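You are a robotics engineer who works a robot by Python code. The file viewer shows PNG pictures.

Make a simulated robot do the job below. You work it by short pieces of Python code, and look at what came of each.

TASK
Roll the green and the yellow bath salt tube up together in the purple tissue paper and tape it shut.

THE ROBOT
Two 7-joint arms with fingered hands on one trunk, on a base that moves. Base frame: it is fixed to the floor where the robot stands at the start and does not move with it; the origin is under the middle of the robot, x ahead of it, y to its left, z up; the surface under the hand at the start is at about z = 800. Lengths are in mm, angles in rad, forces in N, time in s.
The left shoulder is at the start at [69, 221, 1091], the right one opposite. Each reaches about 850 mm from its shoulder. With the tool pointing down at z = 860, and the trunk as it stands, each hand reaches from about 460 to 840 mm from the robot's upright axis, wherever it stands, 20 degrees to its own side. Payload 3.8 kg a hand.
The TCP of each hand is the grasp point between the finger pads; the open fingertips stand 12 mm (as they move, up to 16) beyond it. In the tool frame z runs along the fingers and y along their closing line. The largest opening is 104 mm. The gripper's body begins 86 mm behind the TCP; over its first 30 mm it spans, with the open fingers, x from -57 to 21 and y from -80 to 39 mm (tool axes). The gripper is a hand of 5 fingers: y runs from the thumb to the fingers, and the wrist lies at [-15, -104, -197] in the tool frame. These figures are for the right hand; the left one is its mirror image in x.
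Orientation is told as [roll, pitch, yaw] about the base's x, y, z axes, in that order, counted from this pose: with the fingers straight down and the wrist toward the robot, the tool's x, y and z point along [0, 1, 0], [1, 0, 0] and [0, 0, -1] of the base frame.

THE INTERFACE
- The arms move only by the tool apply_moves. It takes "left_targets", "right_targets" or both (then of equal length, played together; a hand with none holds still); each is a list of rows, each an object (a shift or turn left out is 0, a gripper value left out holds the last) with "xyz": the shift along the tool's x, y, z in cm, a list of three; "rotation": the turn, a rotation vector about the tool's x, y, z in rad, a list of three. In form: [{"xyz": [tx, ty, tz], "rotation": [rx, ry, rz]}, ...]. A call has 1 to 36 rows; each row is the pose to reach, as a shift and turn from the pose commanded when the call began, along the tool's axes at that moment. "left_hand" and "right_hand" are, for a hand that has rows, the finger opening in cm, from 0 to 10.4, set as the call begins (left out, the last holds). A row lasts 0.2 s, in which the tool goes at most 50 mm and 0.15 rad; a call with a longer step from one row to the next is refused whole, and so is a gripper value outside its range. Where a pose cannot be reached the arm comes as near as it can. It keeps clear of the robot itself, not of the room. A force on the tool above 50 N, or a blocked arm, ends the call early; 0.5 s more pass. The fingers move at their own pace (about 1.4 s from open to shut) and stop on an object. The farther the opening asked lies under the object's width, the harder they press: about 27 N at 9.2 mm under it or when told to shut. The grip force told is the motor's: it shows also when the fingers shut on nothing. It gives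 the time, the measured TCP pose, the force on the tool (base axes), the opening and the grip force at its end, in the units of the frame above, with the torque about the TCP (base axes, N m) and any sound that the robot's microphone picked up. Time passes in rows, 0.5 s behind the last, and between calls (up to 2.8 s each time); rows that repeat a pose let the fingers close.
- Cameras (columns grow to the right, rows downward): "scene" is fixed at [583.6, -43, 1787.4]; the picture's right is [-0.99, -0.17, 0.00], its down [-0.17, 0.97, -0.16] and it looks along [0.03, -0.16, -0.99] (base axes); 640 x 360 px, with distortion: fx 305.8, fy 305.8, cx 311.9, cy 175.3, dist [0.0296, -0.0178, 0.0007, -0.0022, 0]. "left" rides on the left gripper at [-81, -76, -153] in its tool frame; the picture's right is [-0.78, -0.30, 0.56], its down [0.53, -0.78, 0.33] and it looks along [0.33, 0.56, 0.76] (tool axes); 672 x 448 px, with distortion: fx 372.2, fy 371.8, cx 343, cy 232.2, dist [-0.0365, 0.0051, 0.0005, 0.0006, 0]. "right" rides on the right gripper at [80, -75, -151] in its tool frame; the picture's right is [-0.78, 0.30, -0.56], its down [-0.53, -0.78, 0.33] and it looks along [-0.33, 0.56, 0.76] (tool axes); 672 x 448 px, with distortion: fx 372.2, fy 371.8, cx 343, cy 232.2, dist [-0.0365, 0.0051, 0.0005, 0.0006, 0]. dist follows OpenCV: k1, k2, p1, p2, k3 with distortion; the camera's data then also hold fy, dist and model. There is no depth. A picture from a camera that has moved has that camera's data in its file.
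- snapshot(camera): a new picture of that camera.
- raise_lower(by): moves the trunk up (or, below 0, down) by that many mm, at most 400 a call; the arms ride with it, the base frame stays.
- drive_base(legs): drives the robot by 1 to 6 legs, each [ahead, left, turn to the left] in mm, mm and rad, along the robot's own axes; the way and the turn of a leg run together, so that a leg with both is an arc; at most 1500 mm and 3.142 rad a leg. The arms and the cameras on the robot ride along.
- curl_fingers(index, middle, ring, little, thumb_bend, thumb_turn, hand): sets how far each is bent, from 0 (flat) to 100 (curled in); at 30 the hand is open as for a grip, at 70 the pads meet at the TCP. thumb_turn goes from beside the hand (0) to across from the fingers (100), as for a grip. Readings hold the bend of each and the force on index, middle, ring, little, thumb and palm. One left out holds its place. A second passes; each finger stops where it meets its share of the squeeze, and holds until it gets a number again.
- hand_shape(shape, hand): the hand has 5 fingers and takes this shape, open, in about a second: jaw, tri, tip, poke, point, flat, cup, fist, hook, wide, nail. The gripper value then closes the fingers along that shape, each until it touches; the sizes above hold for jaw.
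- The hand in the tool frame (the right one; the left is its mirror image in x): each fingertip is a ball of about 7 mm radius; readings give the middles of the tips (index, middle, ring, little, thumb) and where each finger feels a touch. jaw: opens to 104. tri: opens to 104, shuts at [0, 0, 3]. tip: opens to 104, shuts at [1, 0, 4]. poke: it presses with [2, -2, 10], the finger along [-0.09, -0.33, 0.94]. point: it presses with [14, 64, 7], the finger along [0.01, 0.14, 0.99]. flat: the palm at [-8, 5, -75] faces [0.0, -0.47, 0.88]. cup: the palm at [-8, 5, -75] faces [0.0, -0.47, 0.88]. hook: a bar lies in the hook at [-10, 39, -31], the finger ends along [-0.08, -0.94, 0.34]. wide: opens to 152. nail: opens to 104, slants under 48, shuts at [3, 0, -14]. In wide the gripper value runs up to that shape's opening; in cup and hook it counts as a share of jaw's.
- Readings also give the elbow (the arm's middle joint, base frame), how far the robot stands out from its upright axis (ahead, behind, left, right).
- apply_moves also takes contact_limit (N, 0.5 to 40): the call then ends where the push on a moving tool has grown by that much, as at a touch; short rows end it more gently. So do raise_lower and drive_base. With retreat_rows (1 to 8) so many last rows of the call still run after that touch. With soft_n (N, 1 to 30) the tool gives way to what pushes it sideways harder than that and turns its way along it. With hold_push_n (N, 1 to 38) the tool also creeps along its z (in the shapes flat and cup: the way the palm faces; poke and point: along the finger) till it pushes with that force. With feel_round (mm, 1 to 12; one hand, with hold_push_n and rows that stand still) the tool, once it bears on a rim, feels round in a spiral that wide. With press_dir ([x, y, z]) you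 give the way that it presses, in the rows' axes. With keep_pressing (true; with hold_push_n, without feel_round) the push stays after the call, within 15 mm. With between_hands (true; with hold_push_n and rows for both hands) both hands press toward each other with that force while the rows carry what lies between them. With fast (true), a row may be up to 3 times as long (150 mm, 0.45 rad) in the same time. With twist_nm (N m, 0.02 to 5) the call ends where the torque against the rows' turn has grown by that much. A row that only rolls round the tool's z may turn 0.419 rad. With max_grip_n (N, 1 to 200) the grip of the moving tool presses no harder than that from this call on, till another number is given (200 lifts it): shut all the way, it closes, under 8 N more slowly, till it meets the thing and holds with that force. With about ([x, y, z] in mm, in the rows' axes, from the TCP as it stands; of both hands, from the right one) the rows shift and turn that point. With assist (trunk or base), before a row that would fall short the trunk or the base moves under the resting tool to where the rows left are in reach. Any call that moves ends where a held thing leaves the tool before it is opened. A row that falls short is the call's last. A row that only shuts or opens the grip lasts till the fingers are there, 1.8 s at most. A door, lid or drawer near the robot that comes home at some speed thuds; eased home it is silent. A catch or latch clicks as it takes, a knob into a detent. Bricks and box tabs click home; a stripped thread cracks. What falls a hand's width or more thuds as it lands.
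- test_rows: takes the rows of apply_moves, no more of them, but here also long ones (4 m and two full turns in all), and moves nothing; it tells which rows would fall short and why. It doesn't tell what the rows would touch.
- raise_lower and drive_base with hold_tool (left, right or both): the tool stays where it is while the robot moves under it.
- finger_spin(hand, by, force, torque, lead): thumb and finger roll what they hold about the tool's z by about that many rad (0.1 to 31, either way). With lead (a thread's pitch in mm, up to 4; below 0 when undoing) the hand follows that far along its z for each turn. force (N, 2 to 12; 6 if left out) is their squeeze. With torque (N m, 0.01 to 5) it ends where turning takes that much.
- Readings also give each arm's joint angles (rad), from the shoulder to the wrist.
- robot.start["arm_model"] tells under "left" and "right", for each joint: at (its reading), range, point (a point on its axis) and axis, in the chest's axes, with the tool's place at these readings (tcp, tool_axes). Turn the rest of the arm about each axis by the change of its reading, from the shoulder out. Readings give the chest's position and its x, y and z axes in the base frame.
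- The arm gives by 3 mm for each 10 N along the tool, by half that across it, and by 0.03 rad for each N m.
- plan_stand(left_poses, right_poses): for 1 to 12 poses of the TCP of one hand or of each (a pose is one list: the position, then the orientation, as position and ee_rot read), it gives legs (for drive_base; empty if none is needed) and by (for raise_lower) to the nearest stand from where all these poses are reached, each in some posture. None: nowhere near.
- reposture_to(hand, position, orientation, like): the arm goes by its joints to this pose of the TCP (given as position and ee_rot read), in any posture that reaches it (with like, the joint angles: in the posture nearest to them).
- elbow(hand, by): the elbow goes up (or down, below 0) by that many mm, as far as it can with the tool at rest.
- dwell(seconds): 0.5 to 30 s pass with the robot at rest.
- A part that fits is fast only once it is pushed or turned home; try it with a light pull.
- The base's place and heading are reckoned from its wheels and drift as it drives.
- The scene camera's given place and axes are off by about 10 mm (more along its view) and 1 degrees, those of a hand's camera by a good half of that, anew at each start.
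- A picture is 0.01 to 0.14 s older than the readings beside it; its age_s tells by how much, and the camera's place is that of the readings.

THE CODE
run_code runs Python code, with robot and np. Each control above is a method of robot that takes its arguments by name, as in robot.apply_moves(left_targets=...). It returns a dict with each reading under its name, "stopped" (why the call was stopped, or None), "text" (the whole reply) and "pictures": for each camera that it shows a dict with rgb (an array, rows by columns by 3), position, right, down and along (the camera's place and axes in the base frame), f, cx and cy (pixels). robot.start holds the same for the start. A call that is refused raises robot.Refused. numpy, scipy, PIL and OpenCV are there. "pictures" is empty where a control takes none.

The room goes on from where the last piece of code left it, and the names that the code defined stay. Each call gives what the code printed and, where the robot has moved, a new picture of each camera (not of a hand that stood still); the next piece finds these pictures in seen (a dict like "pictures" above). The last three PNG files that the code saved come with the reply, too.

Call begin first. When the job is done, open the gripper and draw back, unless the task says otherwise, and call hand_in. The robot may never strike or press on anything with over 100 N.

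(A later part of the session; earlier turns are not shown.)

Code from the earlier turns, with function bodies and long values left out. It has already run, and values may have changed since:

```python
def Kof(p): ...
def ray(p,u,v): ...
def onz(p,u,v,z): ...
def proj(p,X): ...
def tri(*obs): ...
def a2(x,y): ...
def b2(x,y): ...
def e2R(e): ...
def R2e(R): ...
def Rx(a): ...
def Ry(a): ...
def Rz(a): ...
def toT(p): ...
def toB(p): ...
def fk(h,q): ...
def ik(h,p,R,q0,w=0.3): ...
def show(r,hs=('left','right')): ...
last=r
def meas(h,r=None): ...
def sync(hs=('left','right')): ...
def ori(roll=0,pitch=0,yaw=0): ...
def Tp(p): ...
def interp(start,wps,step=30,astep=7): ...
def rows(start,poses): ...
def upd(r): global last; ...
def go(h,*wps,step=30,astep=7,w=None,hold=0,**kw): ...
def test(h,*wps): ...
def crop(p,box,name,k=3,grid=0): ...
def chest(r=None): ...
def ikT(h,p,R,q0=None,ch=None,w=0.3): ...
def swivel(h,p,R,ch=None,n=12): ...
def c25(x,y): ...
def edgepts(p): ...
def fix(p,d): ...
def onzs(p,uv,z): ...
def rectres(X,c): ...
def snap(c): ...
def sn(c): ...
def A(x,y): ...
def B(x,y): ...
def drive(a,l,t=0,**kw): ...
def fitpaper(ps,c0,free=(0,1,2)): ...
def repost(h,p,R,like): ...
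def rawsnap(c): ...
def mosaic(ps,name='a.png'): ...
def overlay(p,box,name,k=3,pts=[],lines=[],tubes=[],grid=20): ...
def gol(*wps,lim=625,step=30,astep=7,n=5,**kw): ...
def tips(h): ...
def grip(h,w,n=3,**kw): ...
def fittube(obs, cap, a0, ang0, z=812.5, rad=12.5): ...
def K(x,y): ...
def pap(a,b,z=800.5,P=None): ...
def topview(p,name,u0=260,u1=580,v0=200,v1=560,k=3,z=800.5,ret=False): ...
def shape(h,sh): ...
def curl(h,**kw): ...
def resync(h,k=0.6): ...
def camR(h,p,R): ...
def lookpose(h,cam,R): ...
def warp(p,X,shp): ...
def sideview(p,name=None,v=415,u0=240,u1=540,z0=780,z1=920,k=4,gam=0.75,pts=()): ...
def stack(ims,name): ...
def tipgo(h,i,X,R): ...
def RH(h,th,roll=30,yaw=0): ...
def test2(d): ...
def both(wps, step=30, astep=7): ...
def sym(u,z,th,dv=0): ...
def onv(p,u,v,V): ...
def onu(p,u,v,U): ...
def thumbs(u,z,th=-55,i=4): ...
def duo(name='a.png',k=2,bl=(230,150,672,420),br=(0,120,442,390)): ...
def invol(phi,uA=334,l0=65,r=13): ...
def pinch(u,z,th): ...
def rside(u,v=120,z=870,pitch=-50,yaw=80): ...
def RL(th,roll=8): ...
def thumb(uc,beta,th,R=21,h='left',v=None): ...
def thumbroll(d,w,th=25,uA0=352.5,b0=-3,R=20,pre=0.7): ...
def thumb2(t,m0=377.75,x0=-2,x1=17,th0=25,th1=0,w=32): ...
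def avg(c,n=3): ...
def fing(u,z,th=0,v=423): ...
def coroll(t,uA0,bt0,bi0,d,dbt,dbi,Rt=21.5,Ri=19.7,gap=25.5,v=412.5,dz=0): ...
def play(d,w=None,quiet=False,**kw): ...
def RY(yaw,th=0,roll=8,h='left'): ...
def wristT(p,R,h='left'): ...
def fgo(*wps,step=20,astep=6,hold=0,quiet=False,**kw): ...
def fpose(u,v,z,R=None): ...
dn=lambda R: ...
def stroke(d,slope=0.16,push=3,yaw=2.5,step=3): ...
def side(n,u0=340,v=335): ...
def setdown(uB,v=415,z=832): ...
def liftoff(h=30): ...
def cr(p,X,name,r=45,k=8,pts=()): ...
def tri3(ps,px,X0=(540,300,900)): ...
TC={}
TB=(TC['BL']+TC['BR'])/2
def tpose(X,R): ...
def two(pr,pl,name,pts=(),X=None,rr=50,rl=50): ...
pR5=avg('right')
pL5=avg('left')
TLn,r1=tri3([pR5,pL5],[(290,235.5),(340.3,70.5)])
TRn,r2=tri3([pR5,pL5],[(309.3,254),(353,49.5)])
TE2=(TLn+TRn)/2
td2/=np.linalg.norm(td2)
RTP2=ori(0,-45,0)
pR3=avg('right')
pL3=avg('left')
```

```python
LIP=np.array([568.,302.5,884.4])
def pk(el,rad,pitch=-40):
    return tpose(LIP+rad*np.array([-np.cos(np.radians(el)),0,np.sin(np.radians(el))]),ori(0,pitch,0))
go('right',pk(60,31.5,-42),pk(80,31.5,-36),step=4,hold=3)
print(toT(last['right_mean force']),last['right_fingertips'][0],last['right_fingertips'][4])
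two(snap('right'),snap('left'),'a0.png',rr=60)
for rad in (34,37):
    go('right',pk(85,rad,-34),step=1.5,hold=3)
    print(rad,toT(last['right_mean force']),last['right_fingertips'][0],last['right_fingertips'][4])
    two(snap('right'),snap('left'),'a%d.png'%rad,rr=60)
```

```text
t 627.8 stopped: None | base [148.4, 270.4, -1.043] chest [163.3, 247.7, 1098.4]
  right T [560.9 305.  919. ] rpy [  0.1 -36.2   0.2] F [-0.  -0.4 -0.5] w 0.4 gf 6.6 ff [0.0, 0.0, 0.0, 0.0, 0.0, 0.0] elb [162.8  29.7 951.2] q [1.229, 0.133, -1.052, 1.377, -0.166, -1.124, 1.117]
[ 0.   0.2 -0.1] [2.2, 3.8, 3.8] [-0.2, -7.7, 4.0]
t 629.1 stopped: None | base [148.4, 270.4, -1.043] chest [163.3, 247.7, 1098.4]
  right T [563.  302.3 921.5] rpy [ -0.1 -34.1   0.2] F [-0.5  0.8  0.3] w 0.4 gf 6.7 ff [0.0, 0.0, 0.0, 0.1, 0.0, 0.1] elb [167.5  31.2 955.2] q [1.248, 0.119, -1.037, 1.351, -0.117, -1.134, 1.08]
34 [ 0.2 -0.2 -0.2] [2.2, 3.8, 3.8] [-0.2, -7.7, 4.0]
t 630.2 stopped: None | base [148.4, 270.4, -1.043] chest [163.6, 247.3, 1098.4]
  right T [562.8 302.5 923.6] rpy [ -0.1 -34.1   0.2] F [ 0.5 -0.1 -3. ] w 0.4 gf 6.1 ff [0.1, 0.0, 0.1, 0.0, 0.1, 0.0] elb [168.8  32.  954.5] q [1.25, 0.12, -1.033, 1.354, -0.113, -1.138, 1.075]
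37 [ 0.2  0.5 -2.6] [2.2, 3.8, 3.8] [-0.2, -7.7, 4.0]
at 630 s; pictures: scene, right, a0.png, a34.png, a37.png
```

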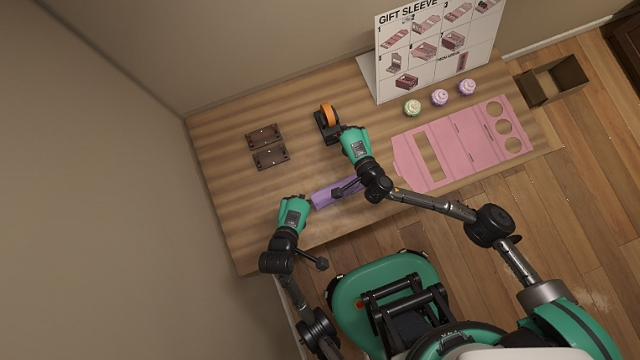

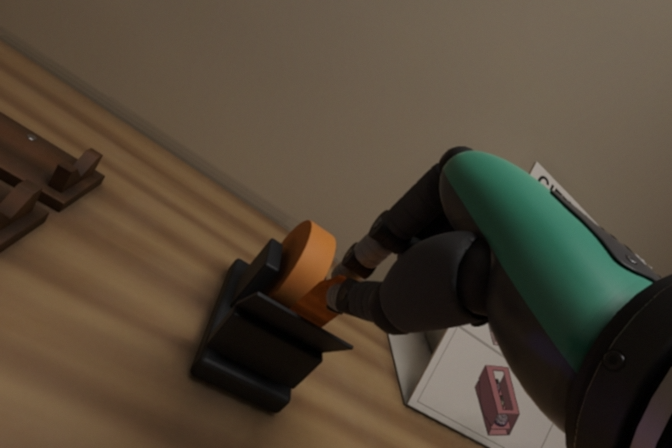

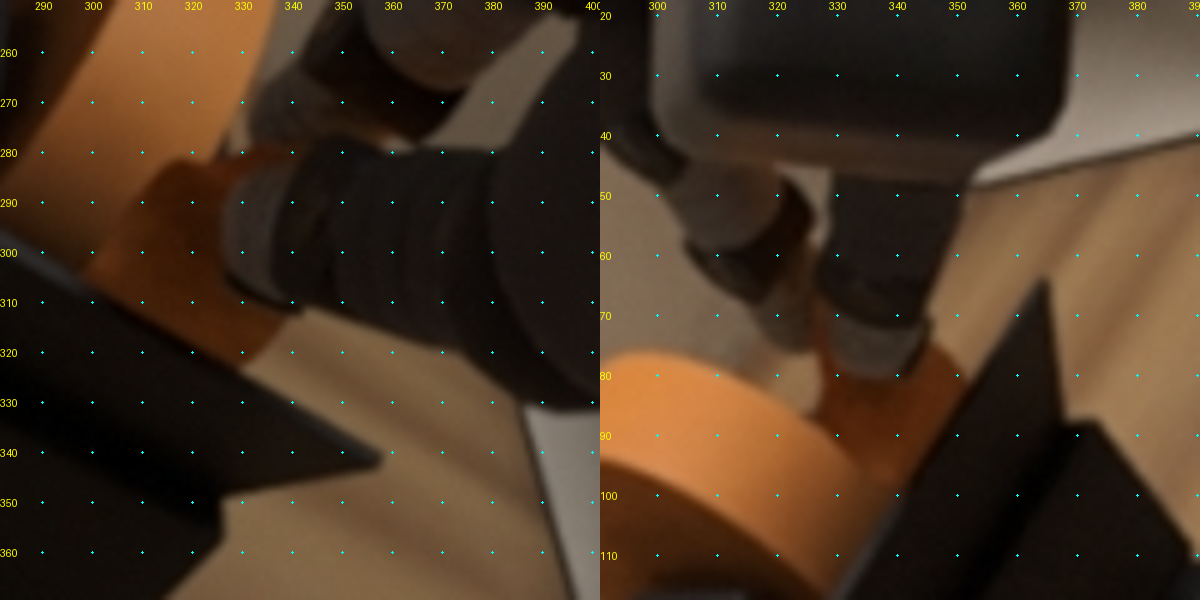

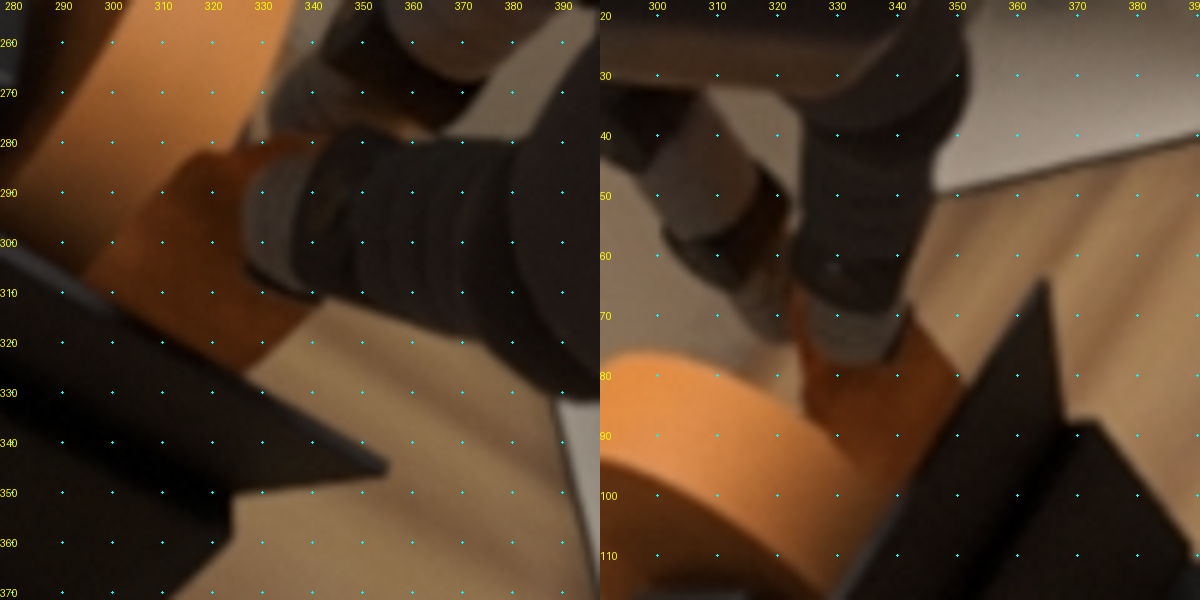

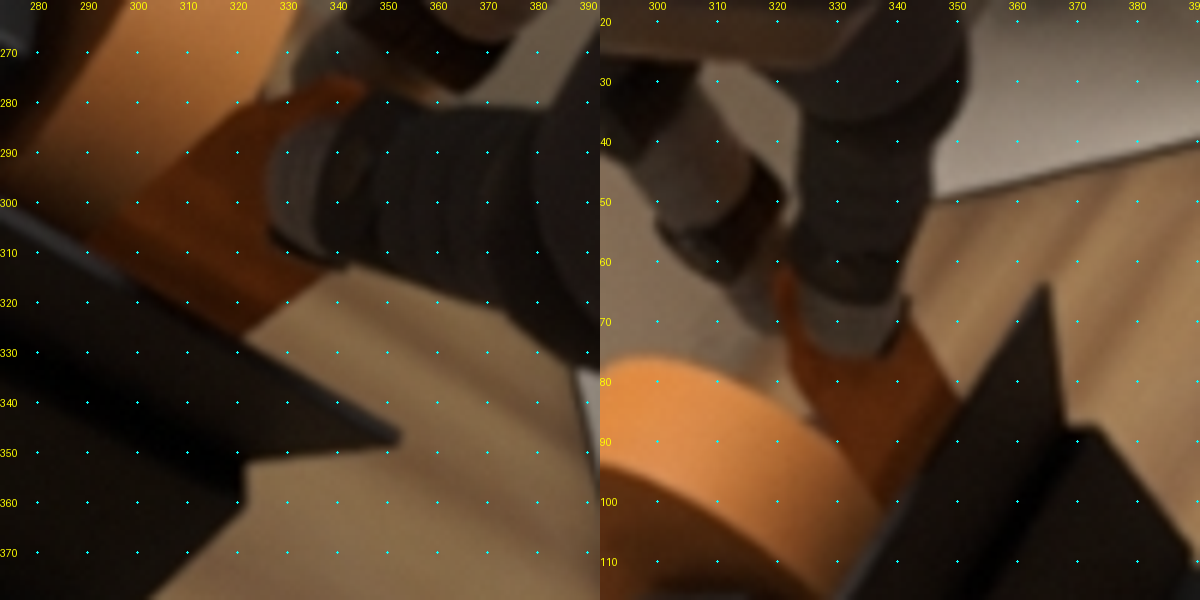

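```python
for i,rad in enumerate((38.5,40,41.5)):
    go('right',pk(88,rad,-34),step=1.5,hold=3,quiet=True)
    F=toT(last['right_mean force'])
    print(rad,F,meas('right')[0],last['right_fingertips'][0],last['right_fingertips'][4],last['right_gripper_force'])
    two(snap('right'),snap('left'),'a%d.png'%i,rr=60)
    if F[2]>-1: break
```

```text
38.5 [ 0.7  0.2 -4. ] [564.4 304.5 925.6] [2.2, 3.8, 3.8] [-0.2, -7.7, 4.0] 6.1
40 [ 0.5 -0.3 -2.8] [565.7 302.8 926.4] [2.2, 3.8, 3.8] [-0.2, -7.7, 4.0] 6.2
41.5 [ 0.5  0.1 -3.2] [565.5 302.7 928.7] [2.2, 3.8, 3.8] [-0.2, -7.7, 4.0] 6.7
at 633 s; pictures: scene, right, a0.png, a1.png, a2.png
```

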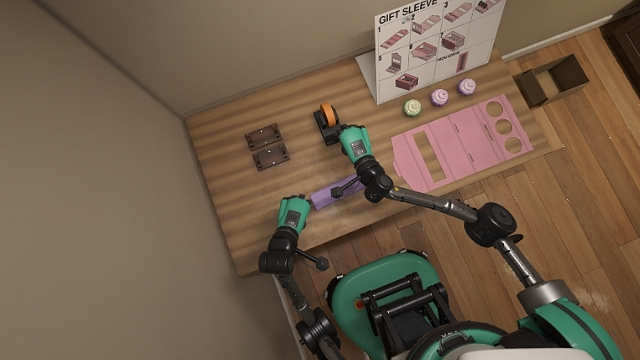

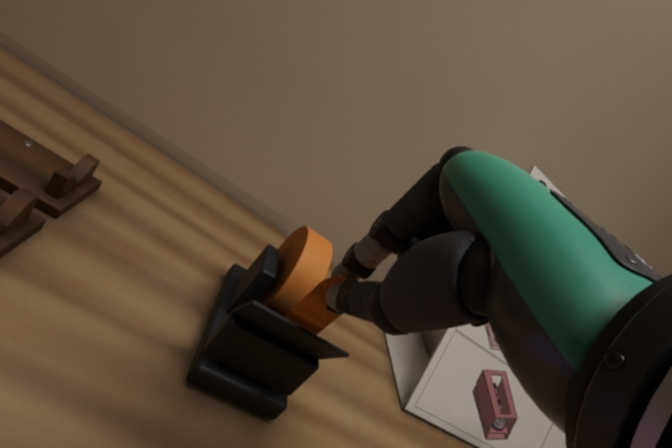

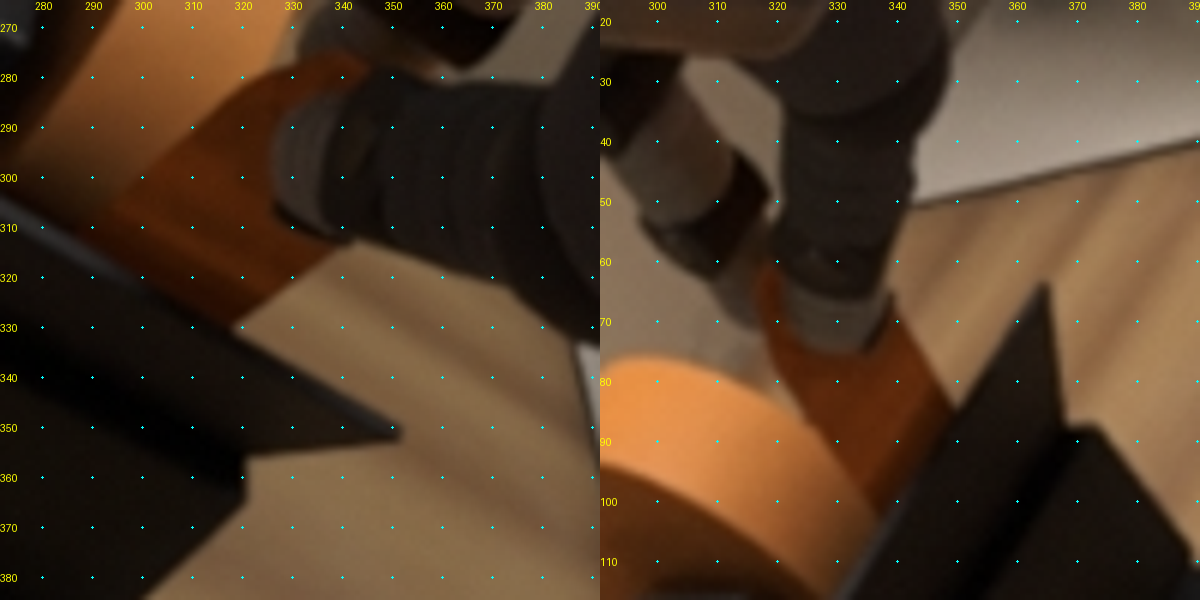

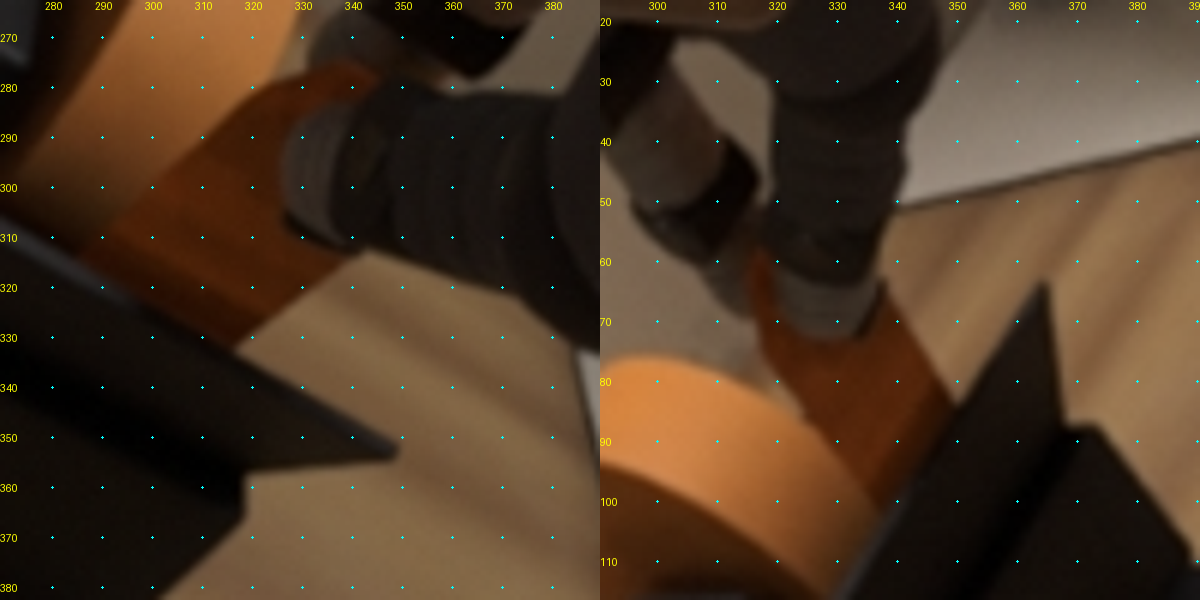

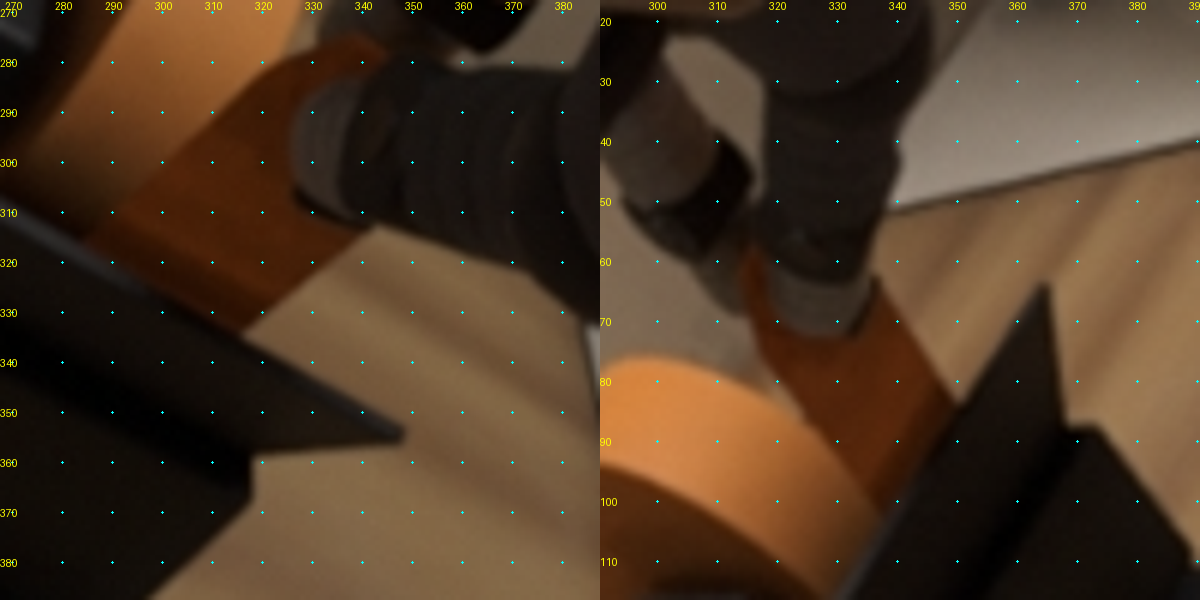

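```python
for i,rad in enumerate((43.5,45.5,48)):
    go('right',pk(92,rad,-34),step=1.2,hold=3,quiet=True)
    F=toT(last['right_mean force'])
    print(rad,F,meas('right')[0],last['right_fingertips'][0],last['right_fingertips'][4],last['right_gripper_force'])
    two(snap('right'),snap('left'),'a%d.png'%i,rr=60)
    if F[2]>-1: break
```

```text
43.5 [ 0.2 -0.  -3.4] [568.6 303.8 928.9] [2.2, 2.9, 3.2] [0.5, -8.8, 2.9] 6.4
45.5 [-0.2 -0.2 -3. ] [570.1 302.6 931.1] [2.2, 2.9, 3.2] [0.5, -7.3, 4.1] 6.6
48 [ 0.2 -0.4 -1.8] [568.6 302.6 936. ] [2.3, 3.9, 3.5] [0.5, -7.3, 4.1] 6.3
at 637 s; pictures: scene, right, a0.png, a1.png, a2.png
```

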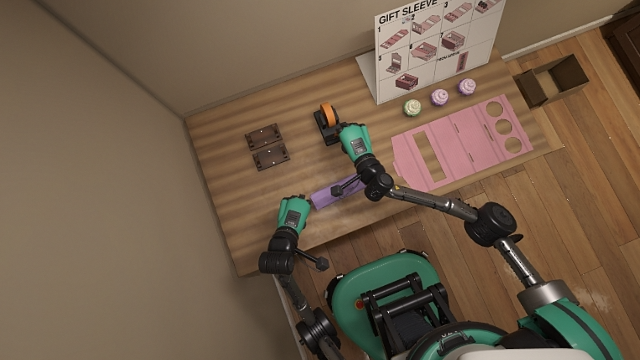

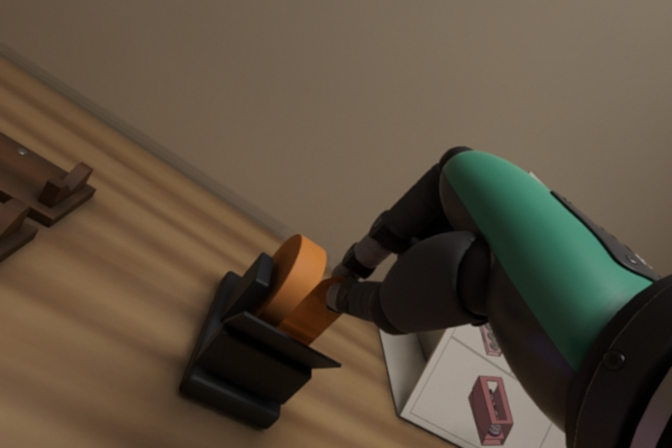

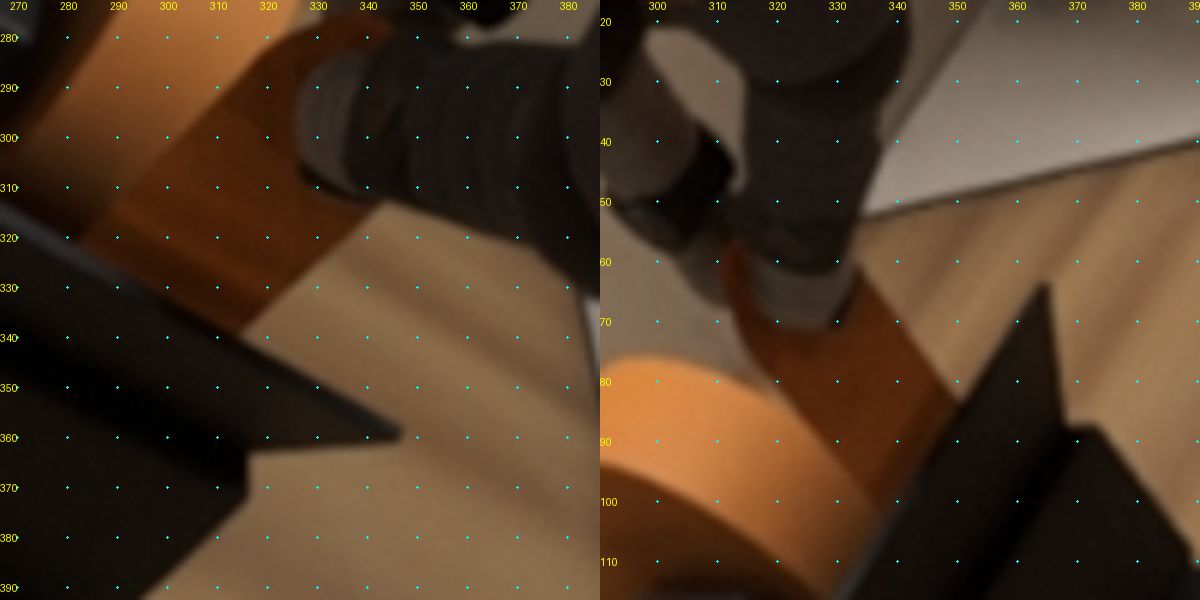

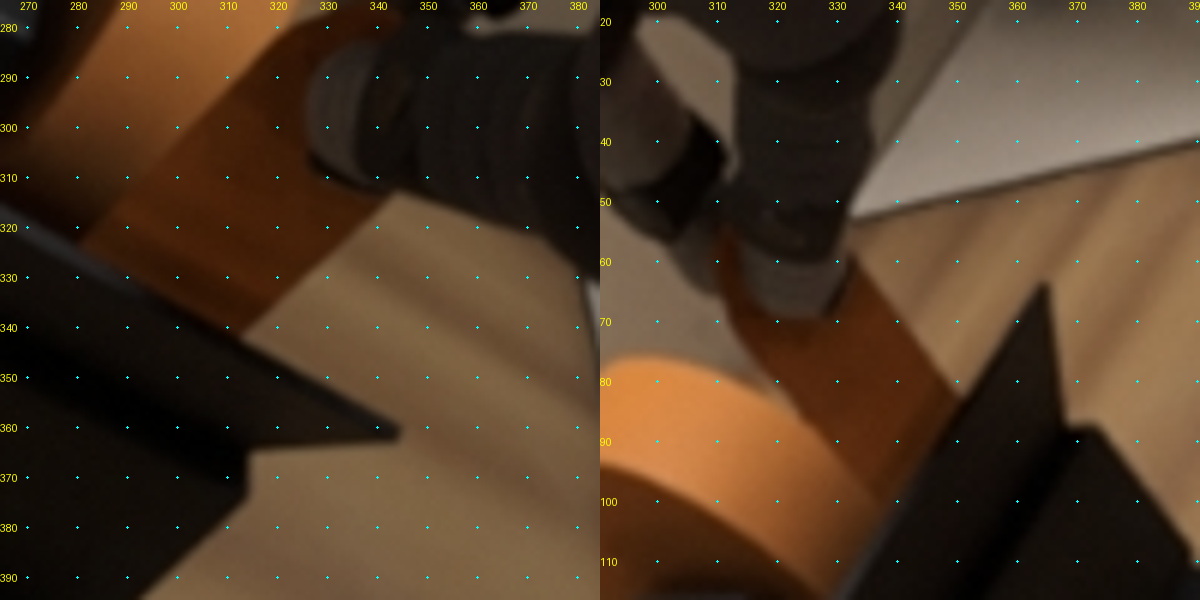

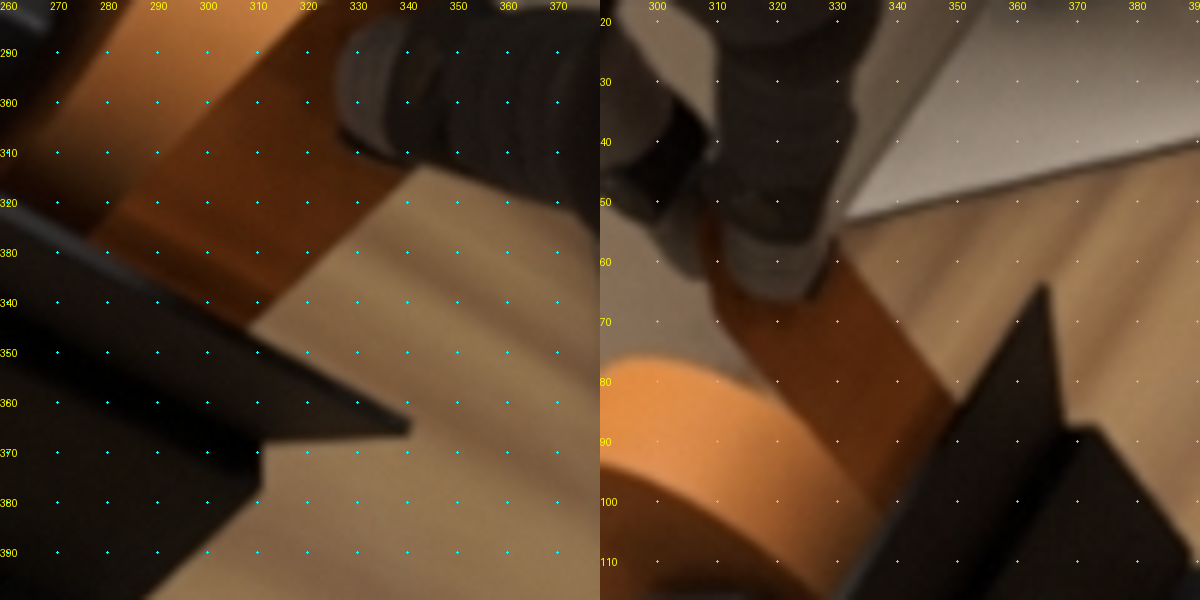

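```python
go('right',pk(70,47,-40),pk(45,47,-46),pk(20,47,-50),step=6,hold=3)
print(toT(last['right_mean force']))
two(snap('right'),snap('left'),'a0.png',rr=60,X=np.array([545,302,895.]))
go('right',pk(0,47,-52),pk(-15,47,-52),step=3,hold=3)
print(toT(last['right_mean force']))
two(snap('right'),snap('left'),'a1.png',rr=60,X=np.array([545,302,885.]))
```

```text
t 640.1 stopped: None | base [148.4, 270.4, -1.043] chest [163.9, 247.1, 1097.8]
  right T [524.1 302.  901.4] rpy [ -0.1 -50.    0.4] F [ 5.6  0.5 -1.8] w 0.4 gf 6.4 ff [0.0, 0.0, 0.0, 0.0, 0.0, 0.1] elb [141.7   3.5 918.5] q [1.098, 0.232, -1.173, 1.552, -0.543, -1.131, 1.37]
[ 5.5  0.2 -1. ]
t 643.0 stopped: None | base [148.4, 270.4, -1.043] chest [163.7, 247.5, 1097.8]
  right T [522.1 301.6 875.7] rpy [  0.4 -52.4  -0.4] F [5.  0.7 2.6] w 0.4 gf 6.4 ff [0.0, 0.0, 0.1, 0.0, 0.0, 0.0] elb [131.    4.5 905.5] q [1.049, 0.225, -1.201, 1.503, -0.667, -1.103, 1.473]
[5.7 0.5 1.1]
at 643 s; pictures: scene, right, a0.png, a1.png
```

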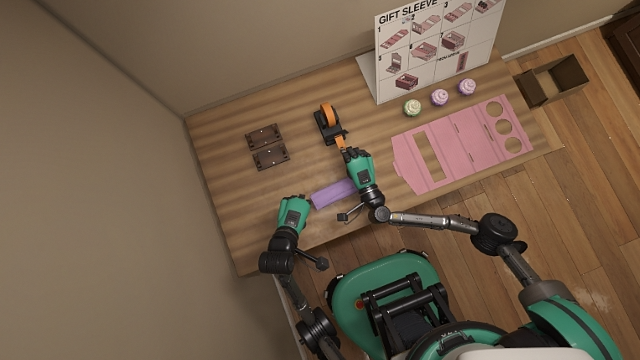

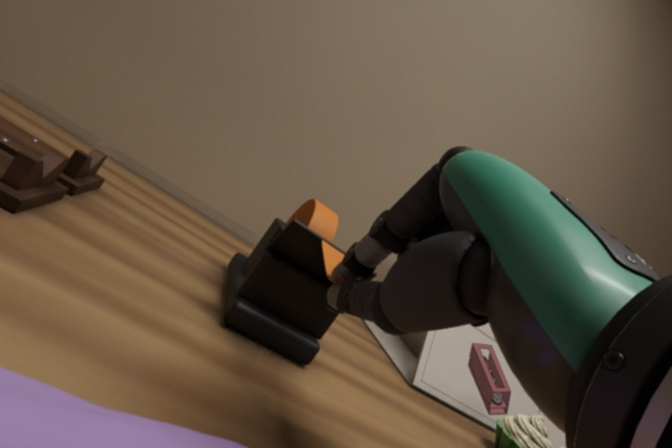

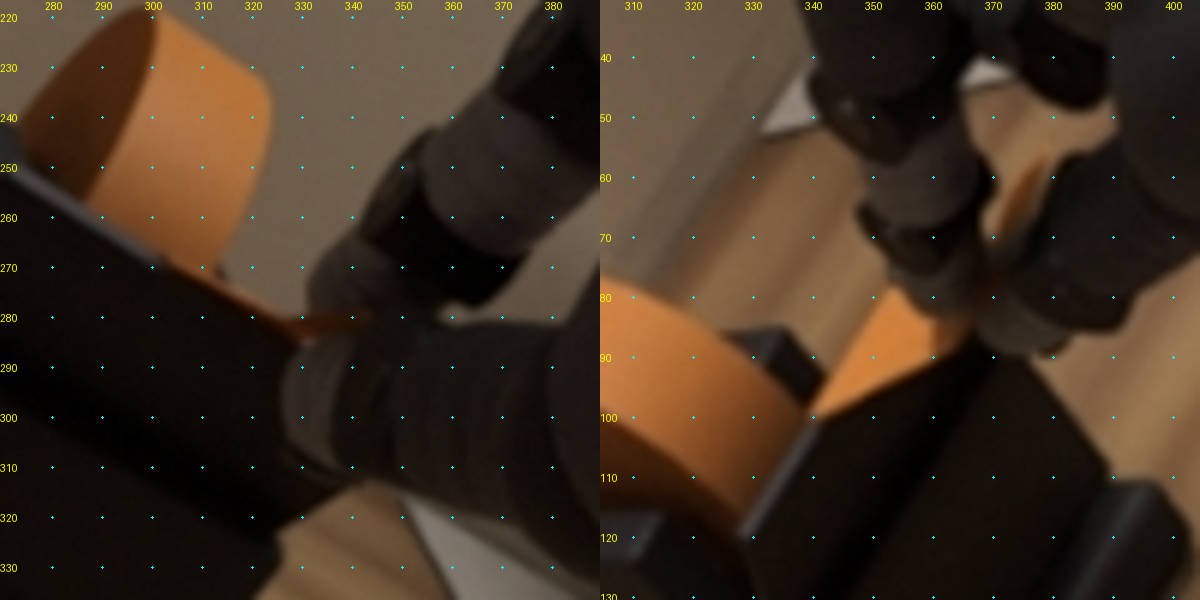

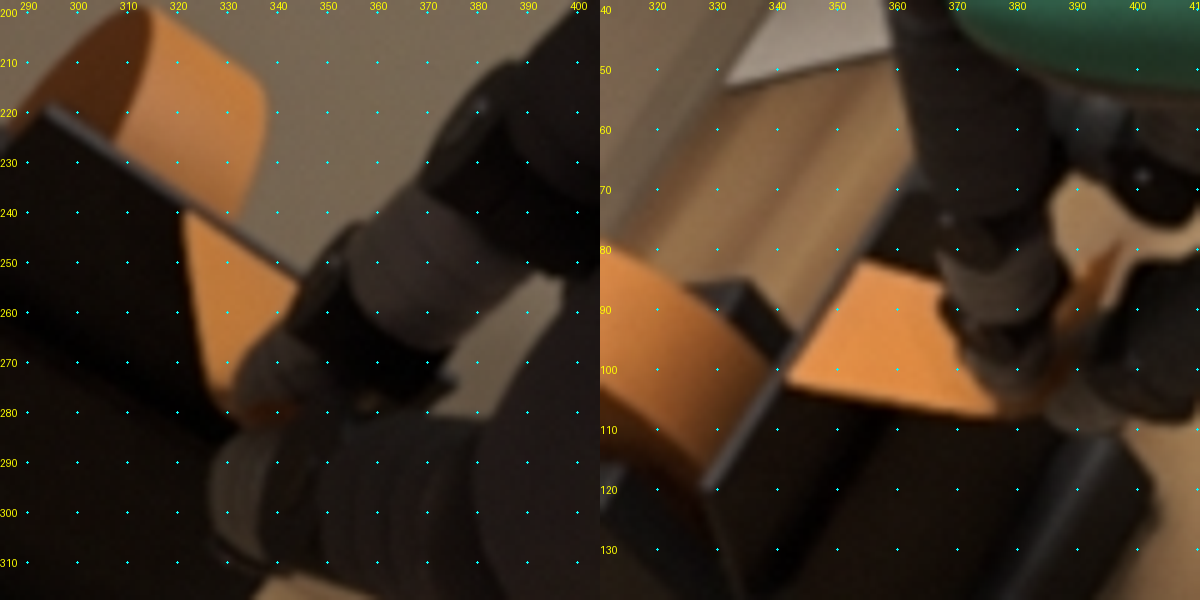

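```python
for i,el in enumerate((-25,-35,-43)):
    r=go('right',pk(el,47,-50),step=2.5,hold=3,quiet=True)
    F=toT(last['right_mean force'])
    print(el,F,meas('right')[0],last['right_fingertips'][0],last['right_fingertips'][4],last['right_gripper_force'],[l for l in last['text'].split('\n') if 'sound' in l or 'heard' in l] if 'text' in last else '')
    two(snap('right'),snap('left'),'a%d.png'%i,rr=60,X=np.array([545,302,875.]))
    if np.linalg.norm(F)<1.5: break
```

```text
-25 [5.2 0.4 2.7] [525.2 302.4 868.3] [2.3, 3.9, 3.5] [-1.1, -6.7, 4.2] 6.0 []
-35 [4.4 0.  3.3] [527.8 302.3 862.8] [2.3, 3.9, 3.5] [-1.1, -6.7, 4.2] 6.3 []
-43 [ 4.4 -0.5  4.7] [532.1 302.5 857.4] [1.7, 4.5, 4.0] [-1.1, -6.7, 4.2] 6.1 []
at 647 s; pictures: scene, right, a0.png, a1.png, a2.png
```

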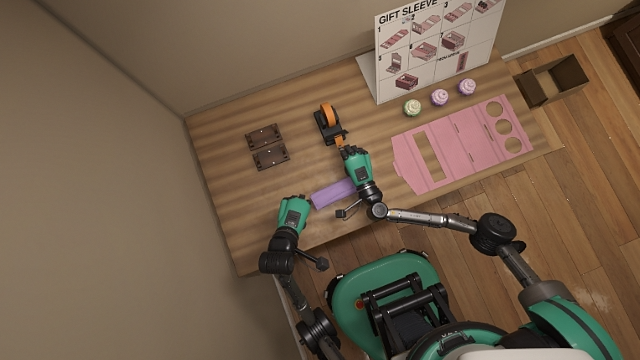

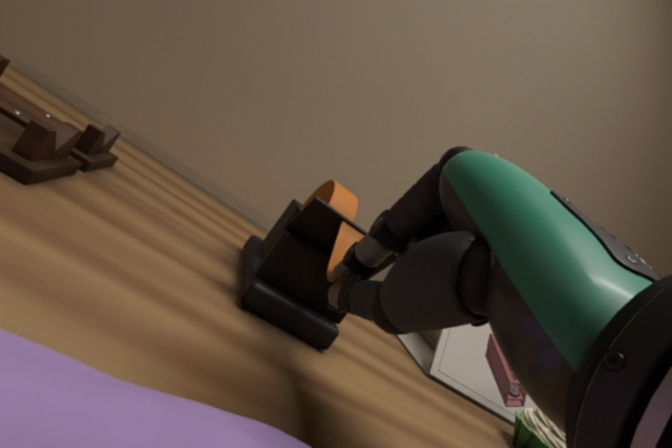

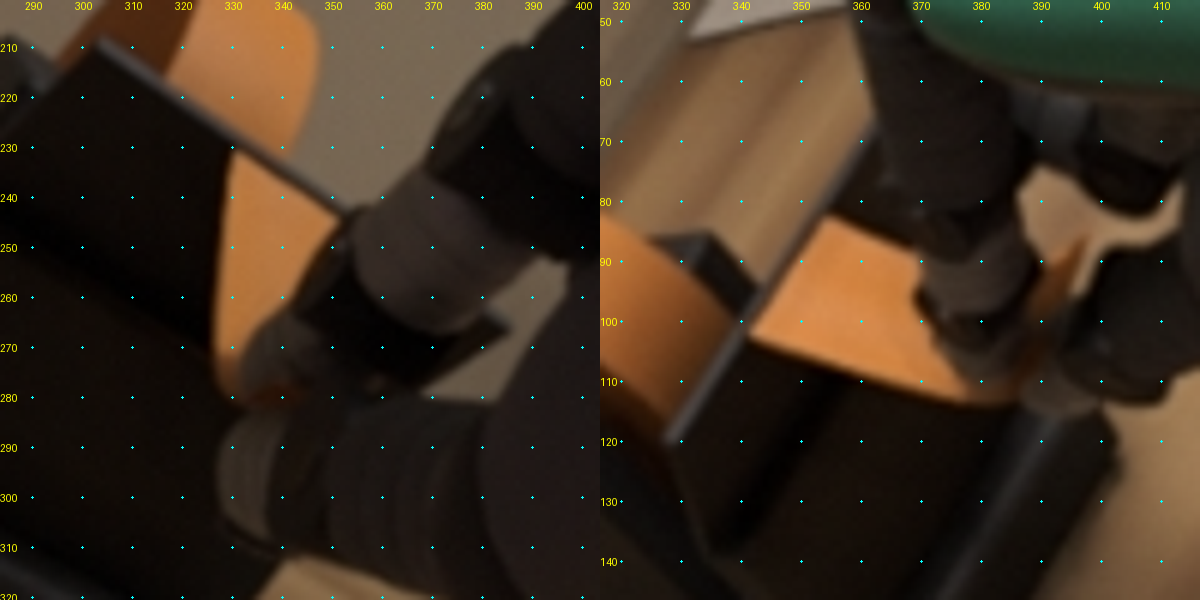

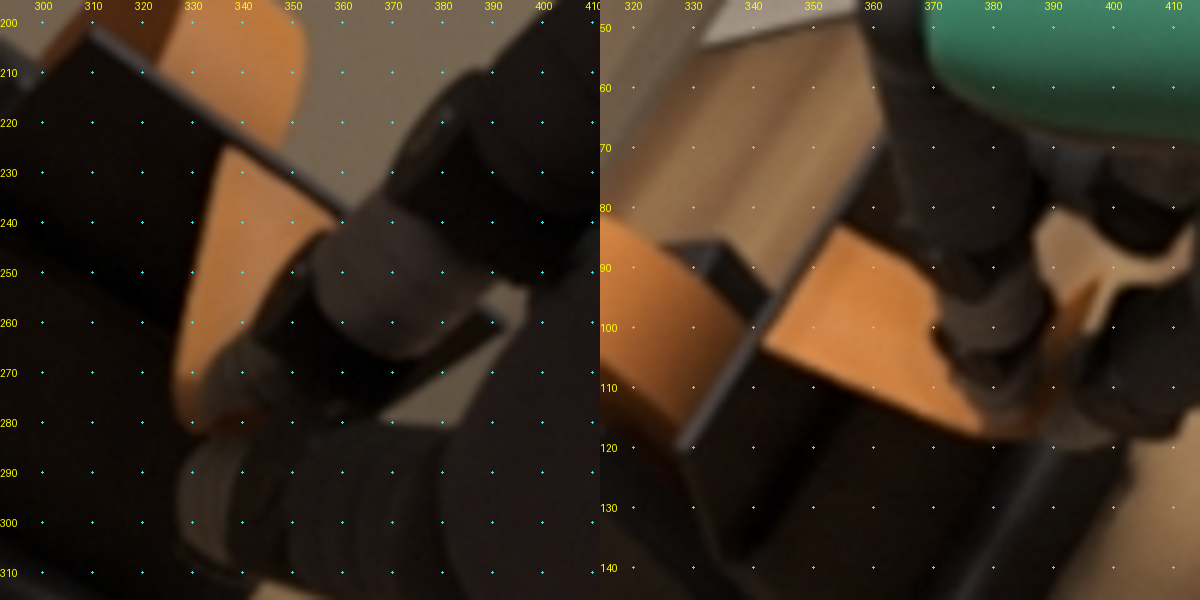

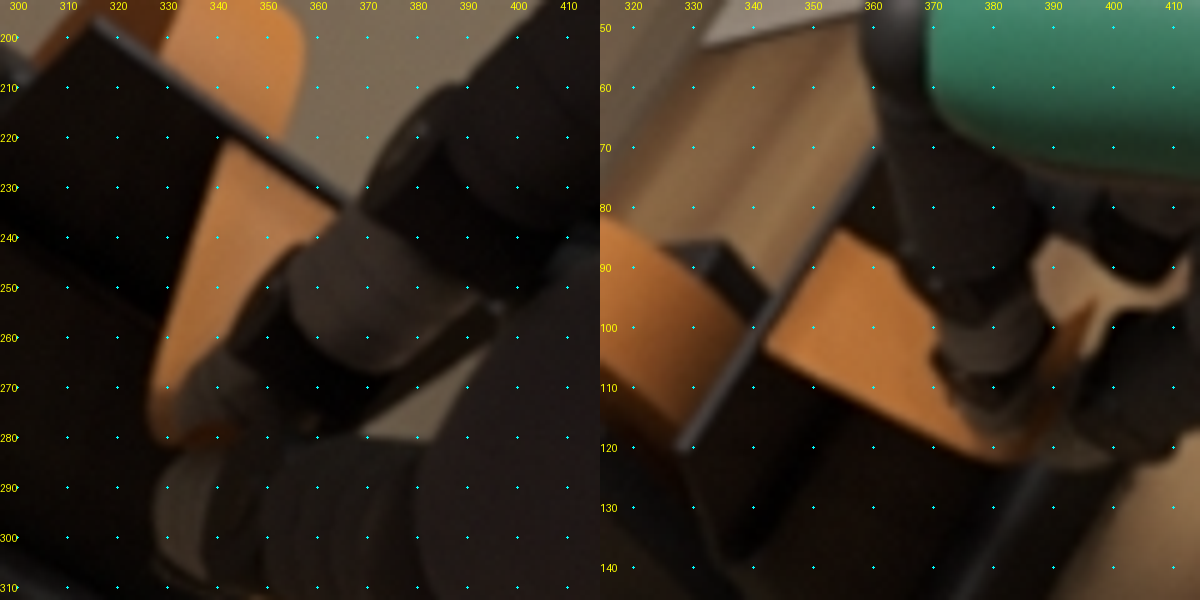

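```python
def Fm(): return toT(last['right_mean force'])
for i,rad in enumerate((48.5,50,51.5)):
    r=go('right',pk(-41,rad,-50),step=1.5,hold=3,quiet=True)
    F=Fm()
    print(rad,F,np.linalg.norm(F).round(1),meas('right')[0],last['right_fingertips'][0],last['right_fingertips'][4],last['right_gripper_force'],[k for k in r if 'sound' in k or 'hear' in k])
    two(snap('right'),snap('left'),'a%d.png'%i,rr=60,X=np.array([545,302,875.]))
    if np.linalg.norm(F)<1.5: break
print(r['text'][-600:])
```

```text
48.5 [ 5.  -0.6  5. ] 7.1 [529.5 303.4 859.8] [1.8, 4.5, 5.2] [-1.1, -6.7, 4.2] 6.1 []
50 [5.6 0.5 5.2] 7.7 [529.7 303.2 857.6] [1.7, 6.4, 4.9] [-2.2, -5.5, 2.8] 6.4 []
51.5 [6.6 0.3 6. ] 8.9 [527.7 302.8 857.3] [1.8, 7.7, 4.3] [-1.2, -4.6, 3.3] 7.2 []
0, 0.0, 0.0, 0.1, 0.0, 0.0]
right_fingertips: [[1.8, 7.7, 4.3], [-8.6, -2.3, -58.4], [-25.3, -3.9, -65.5], [-37.4, -5.9, -70.5], [-1.2, -4.6, 3.3]]
right_joint angles: [1.054, 0.211, -1.216, 1.443, -0.651, -1.073, 1.497]
right_elbow: [79.0, -110.7, 905.2]
right joints allow a turn about the tool's z of: [1.92, -1.745]
trunk travel left (down, up): [-175.0, 281.0]
robot x, y, heading: [148.4, 270.4, -1.043]
stands out: [706.0, 360.0, 369.0, 358.0]
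chest position: [163.3, 248.0, 1098.5]
chest axes: [[0.4939, -0.8447, -0.2063], [0.8633, 0.5047, -0.0001], [0.1042, -0.1781, 0.9785]]
stops so far: 1
at 650 s; pictures: scene, right, a0.png, a1.png, a2.png
```

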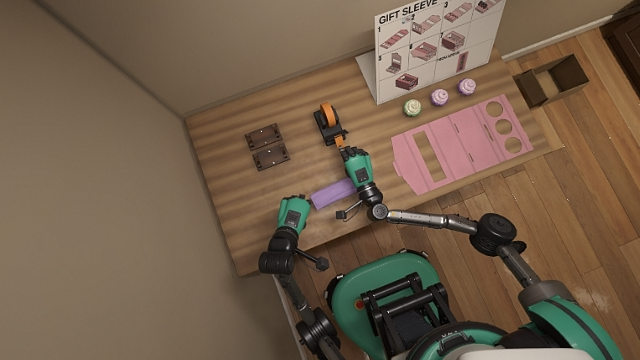

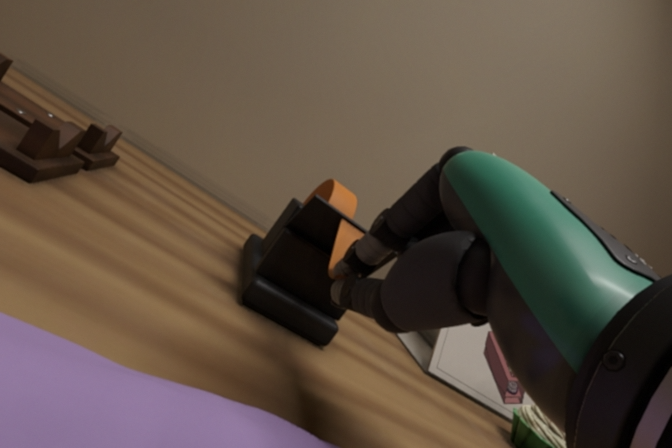

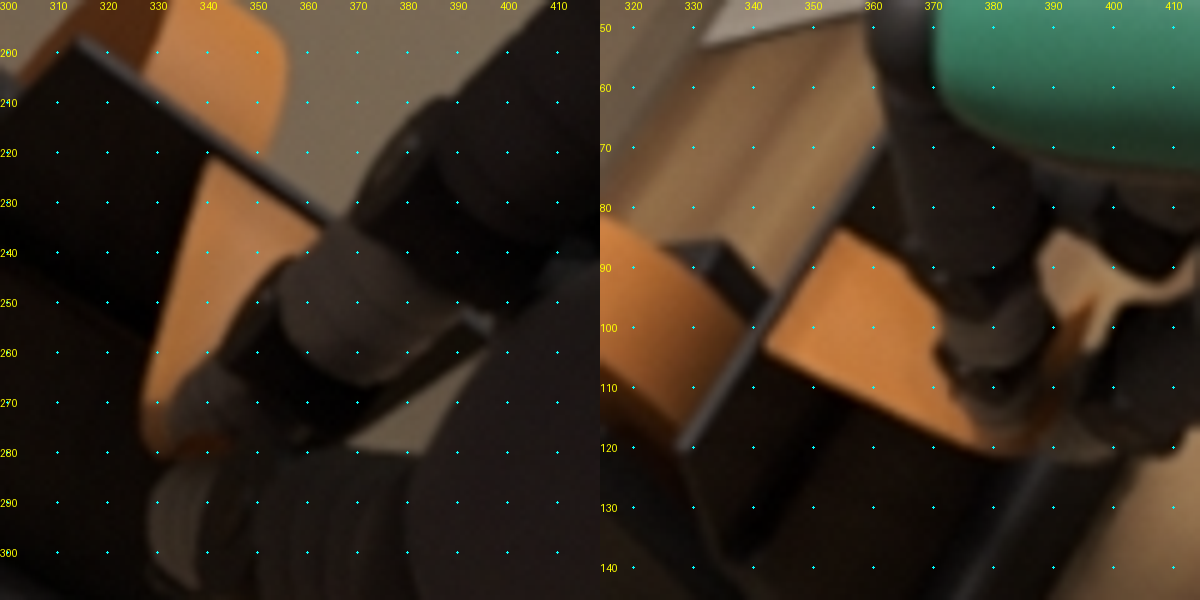

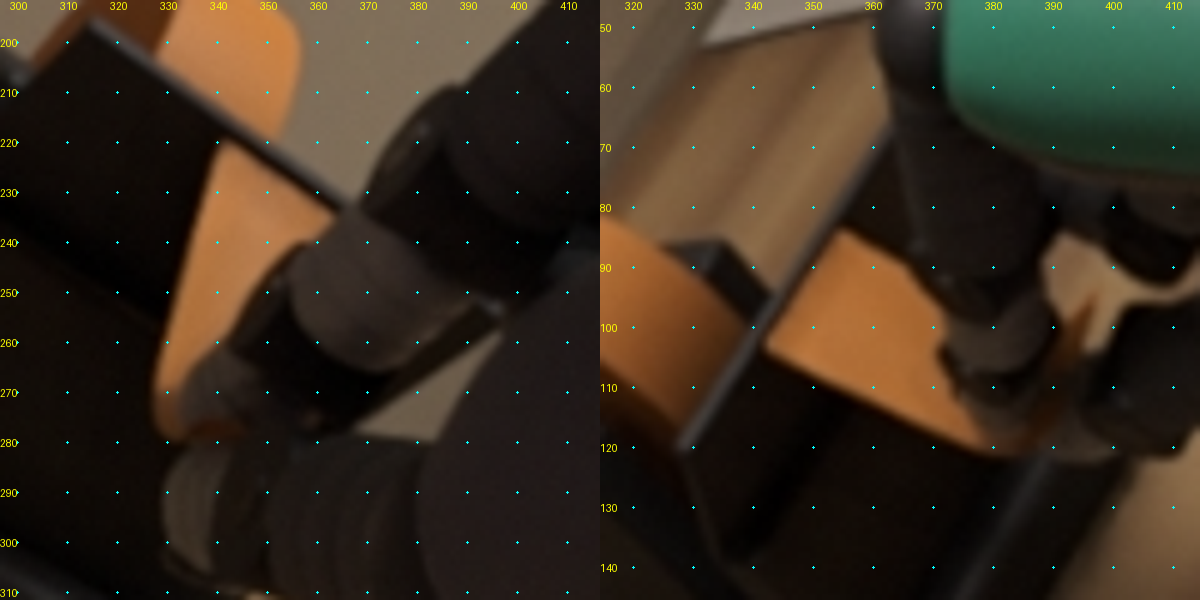

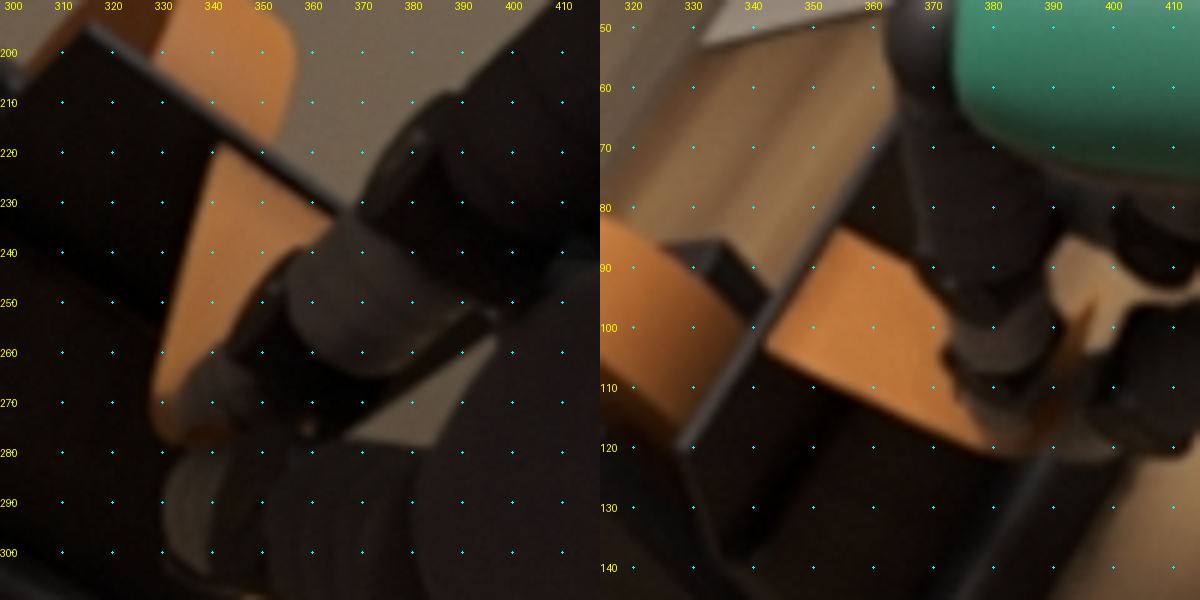

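```python
grip('right',0,n=3,max_grip_n=9,quiet=True)
print(Fm(),last['right_fingertips'][0],last['right_fingertips'][4],last['right_gripper_force'])
for i,(rad,dv) in enumerate(((52.5,-2),(53.5,-4),(54.5,-6))):
    p,R=pk(-41,rad,-50)
    r=go('right',(p+[0,dv,0],R),step=1.5,hold=3,quiet=True)
    F=Fm()
    print(rad,F,np.linalg.norm(F).round(1),meas('right')[0],last['right_fingertips'][0],last['right_fingertips'][4],last['right_gripper_force'],[(k,r[k]) for k in r if 'sound' in k or 'hear' in k])
    two(snap('right'),snap('left'),'a%d.png'%i,rr=60,X=np.array([545,302,875.]))
    if np.linalg.norm(F)<2.5: break
```

```text
[6.4 0.5 6.3] [1.1, 8.1, 5.4] [-2.3, -4.0, 2.9] 9.2
52.5 [6.7 1.6 6.3] 9.3 [527.7 301.4 857.5] [1.1, 8.1, 5.4] [-2.3, -4.0, 2.9] 9.1 []
53.5 [7.7 2.3 6.7] 10.4 [528.3 299.6 856. ] [1.1, 8.1, 5.4] [-2.3, -4.0, 2.9] 8.8 []
54.5 [7.9 2.8 7.4] 11.2 [526.9 298.  857.5] [1.1, 8.1, 5.4] [-2.1, -3.3, 3.1] 9.1 []
at 654 s; pictures: scene, right, a0.png, a1.png, a2.png
```

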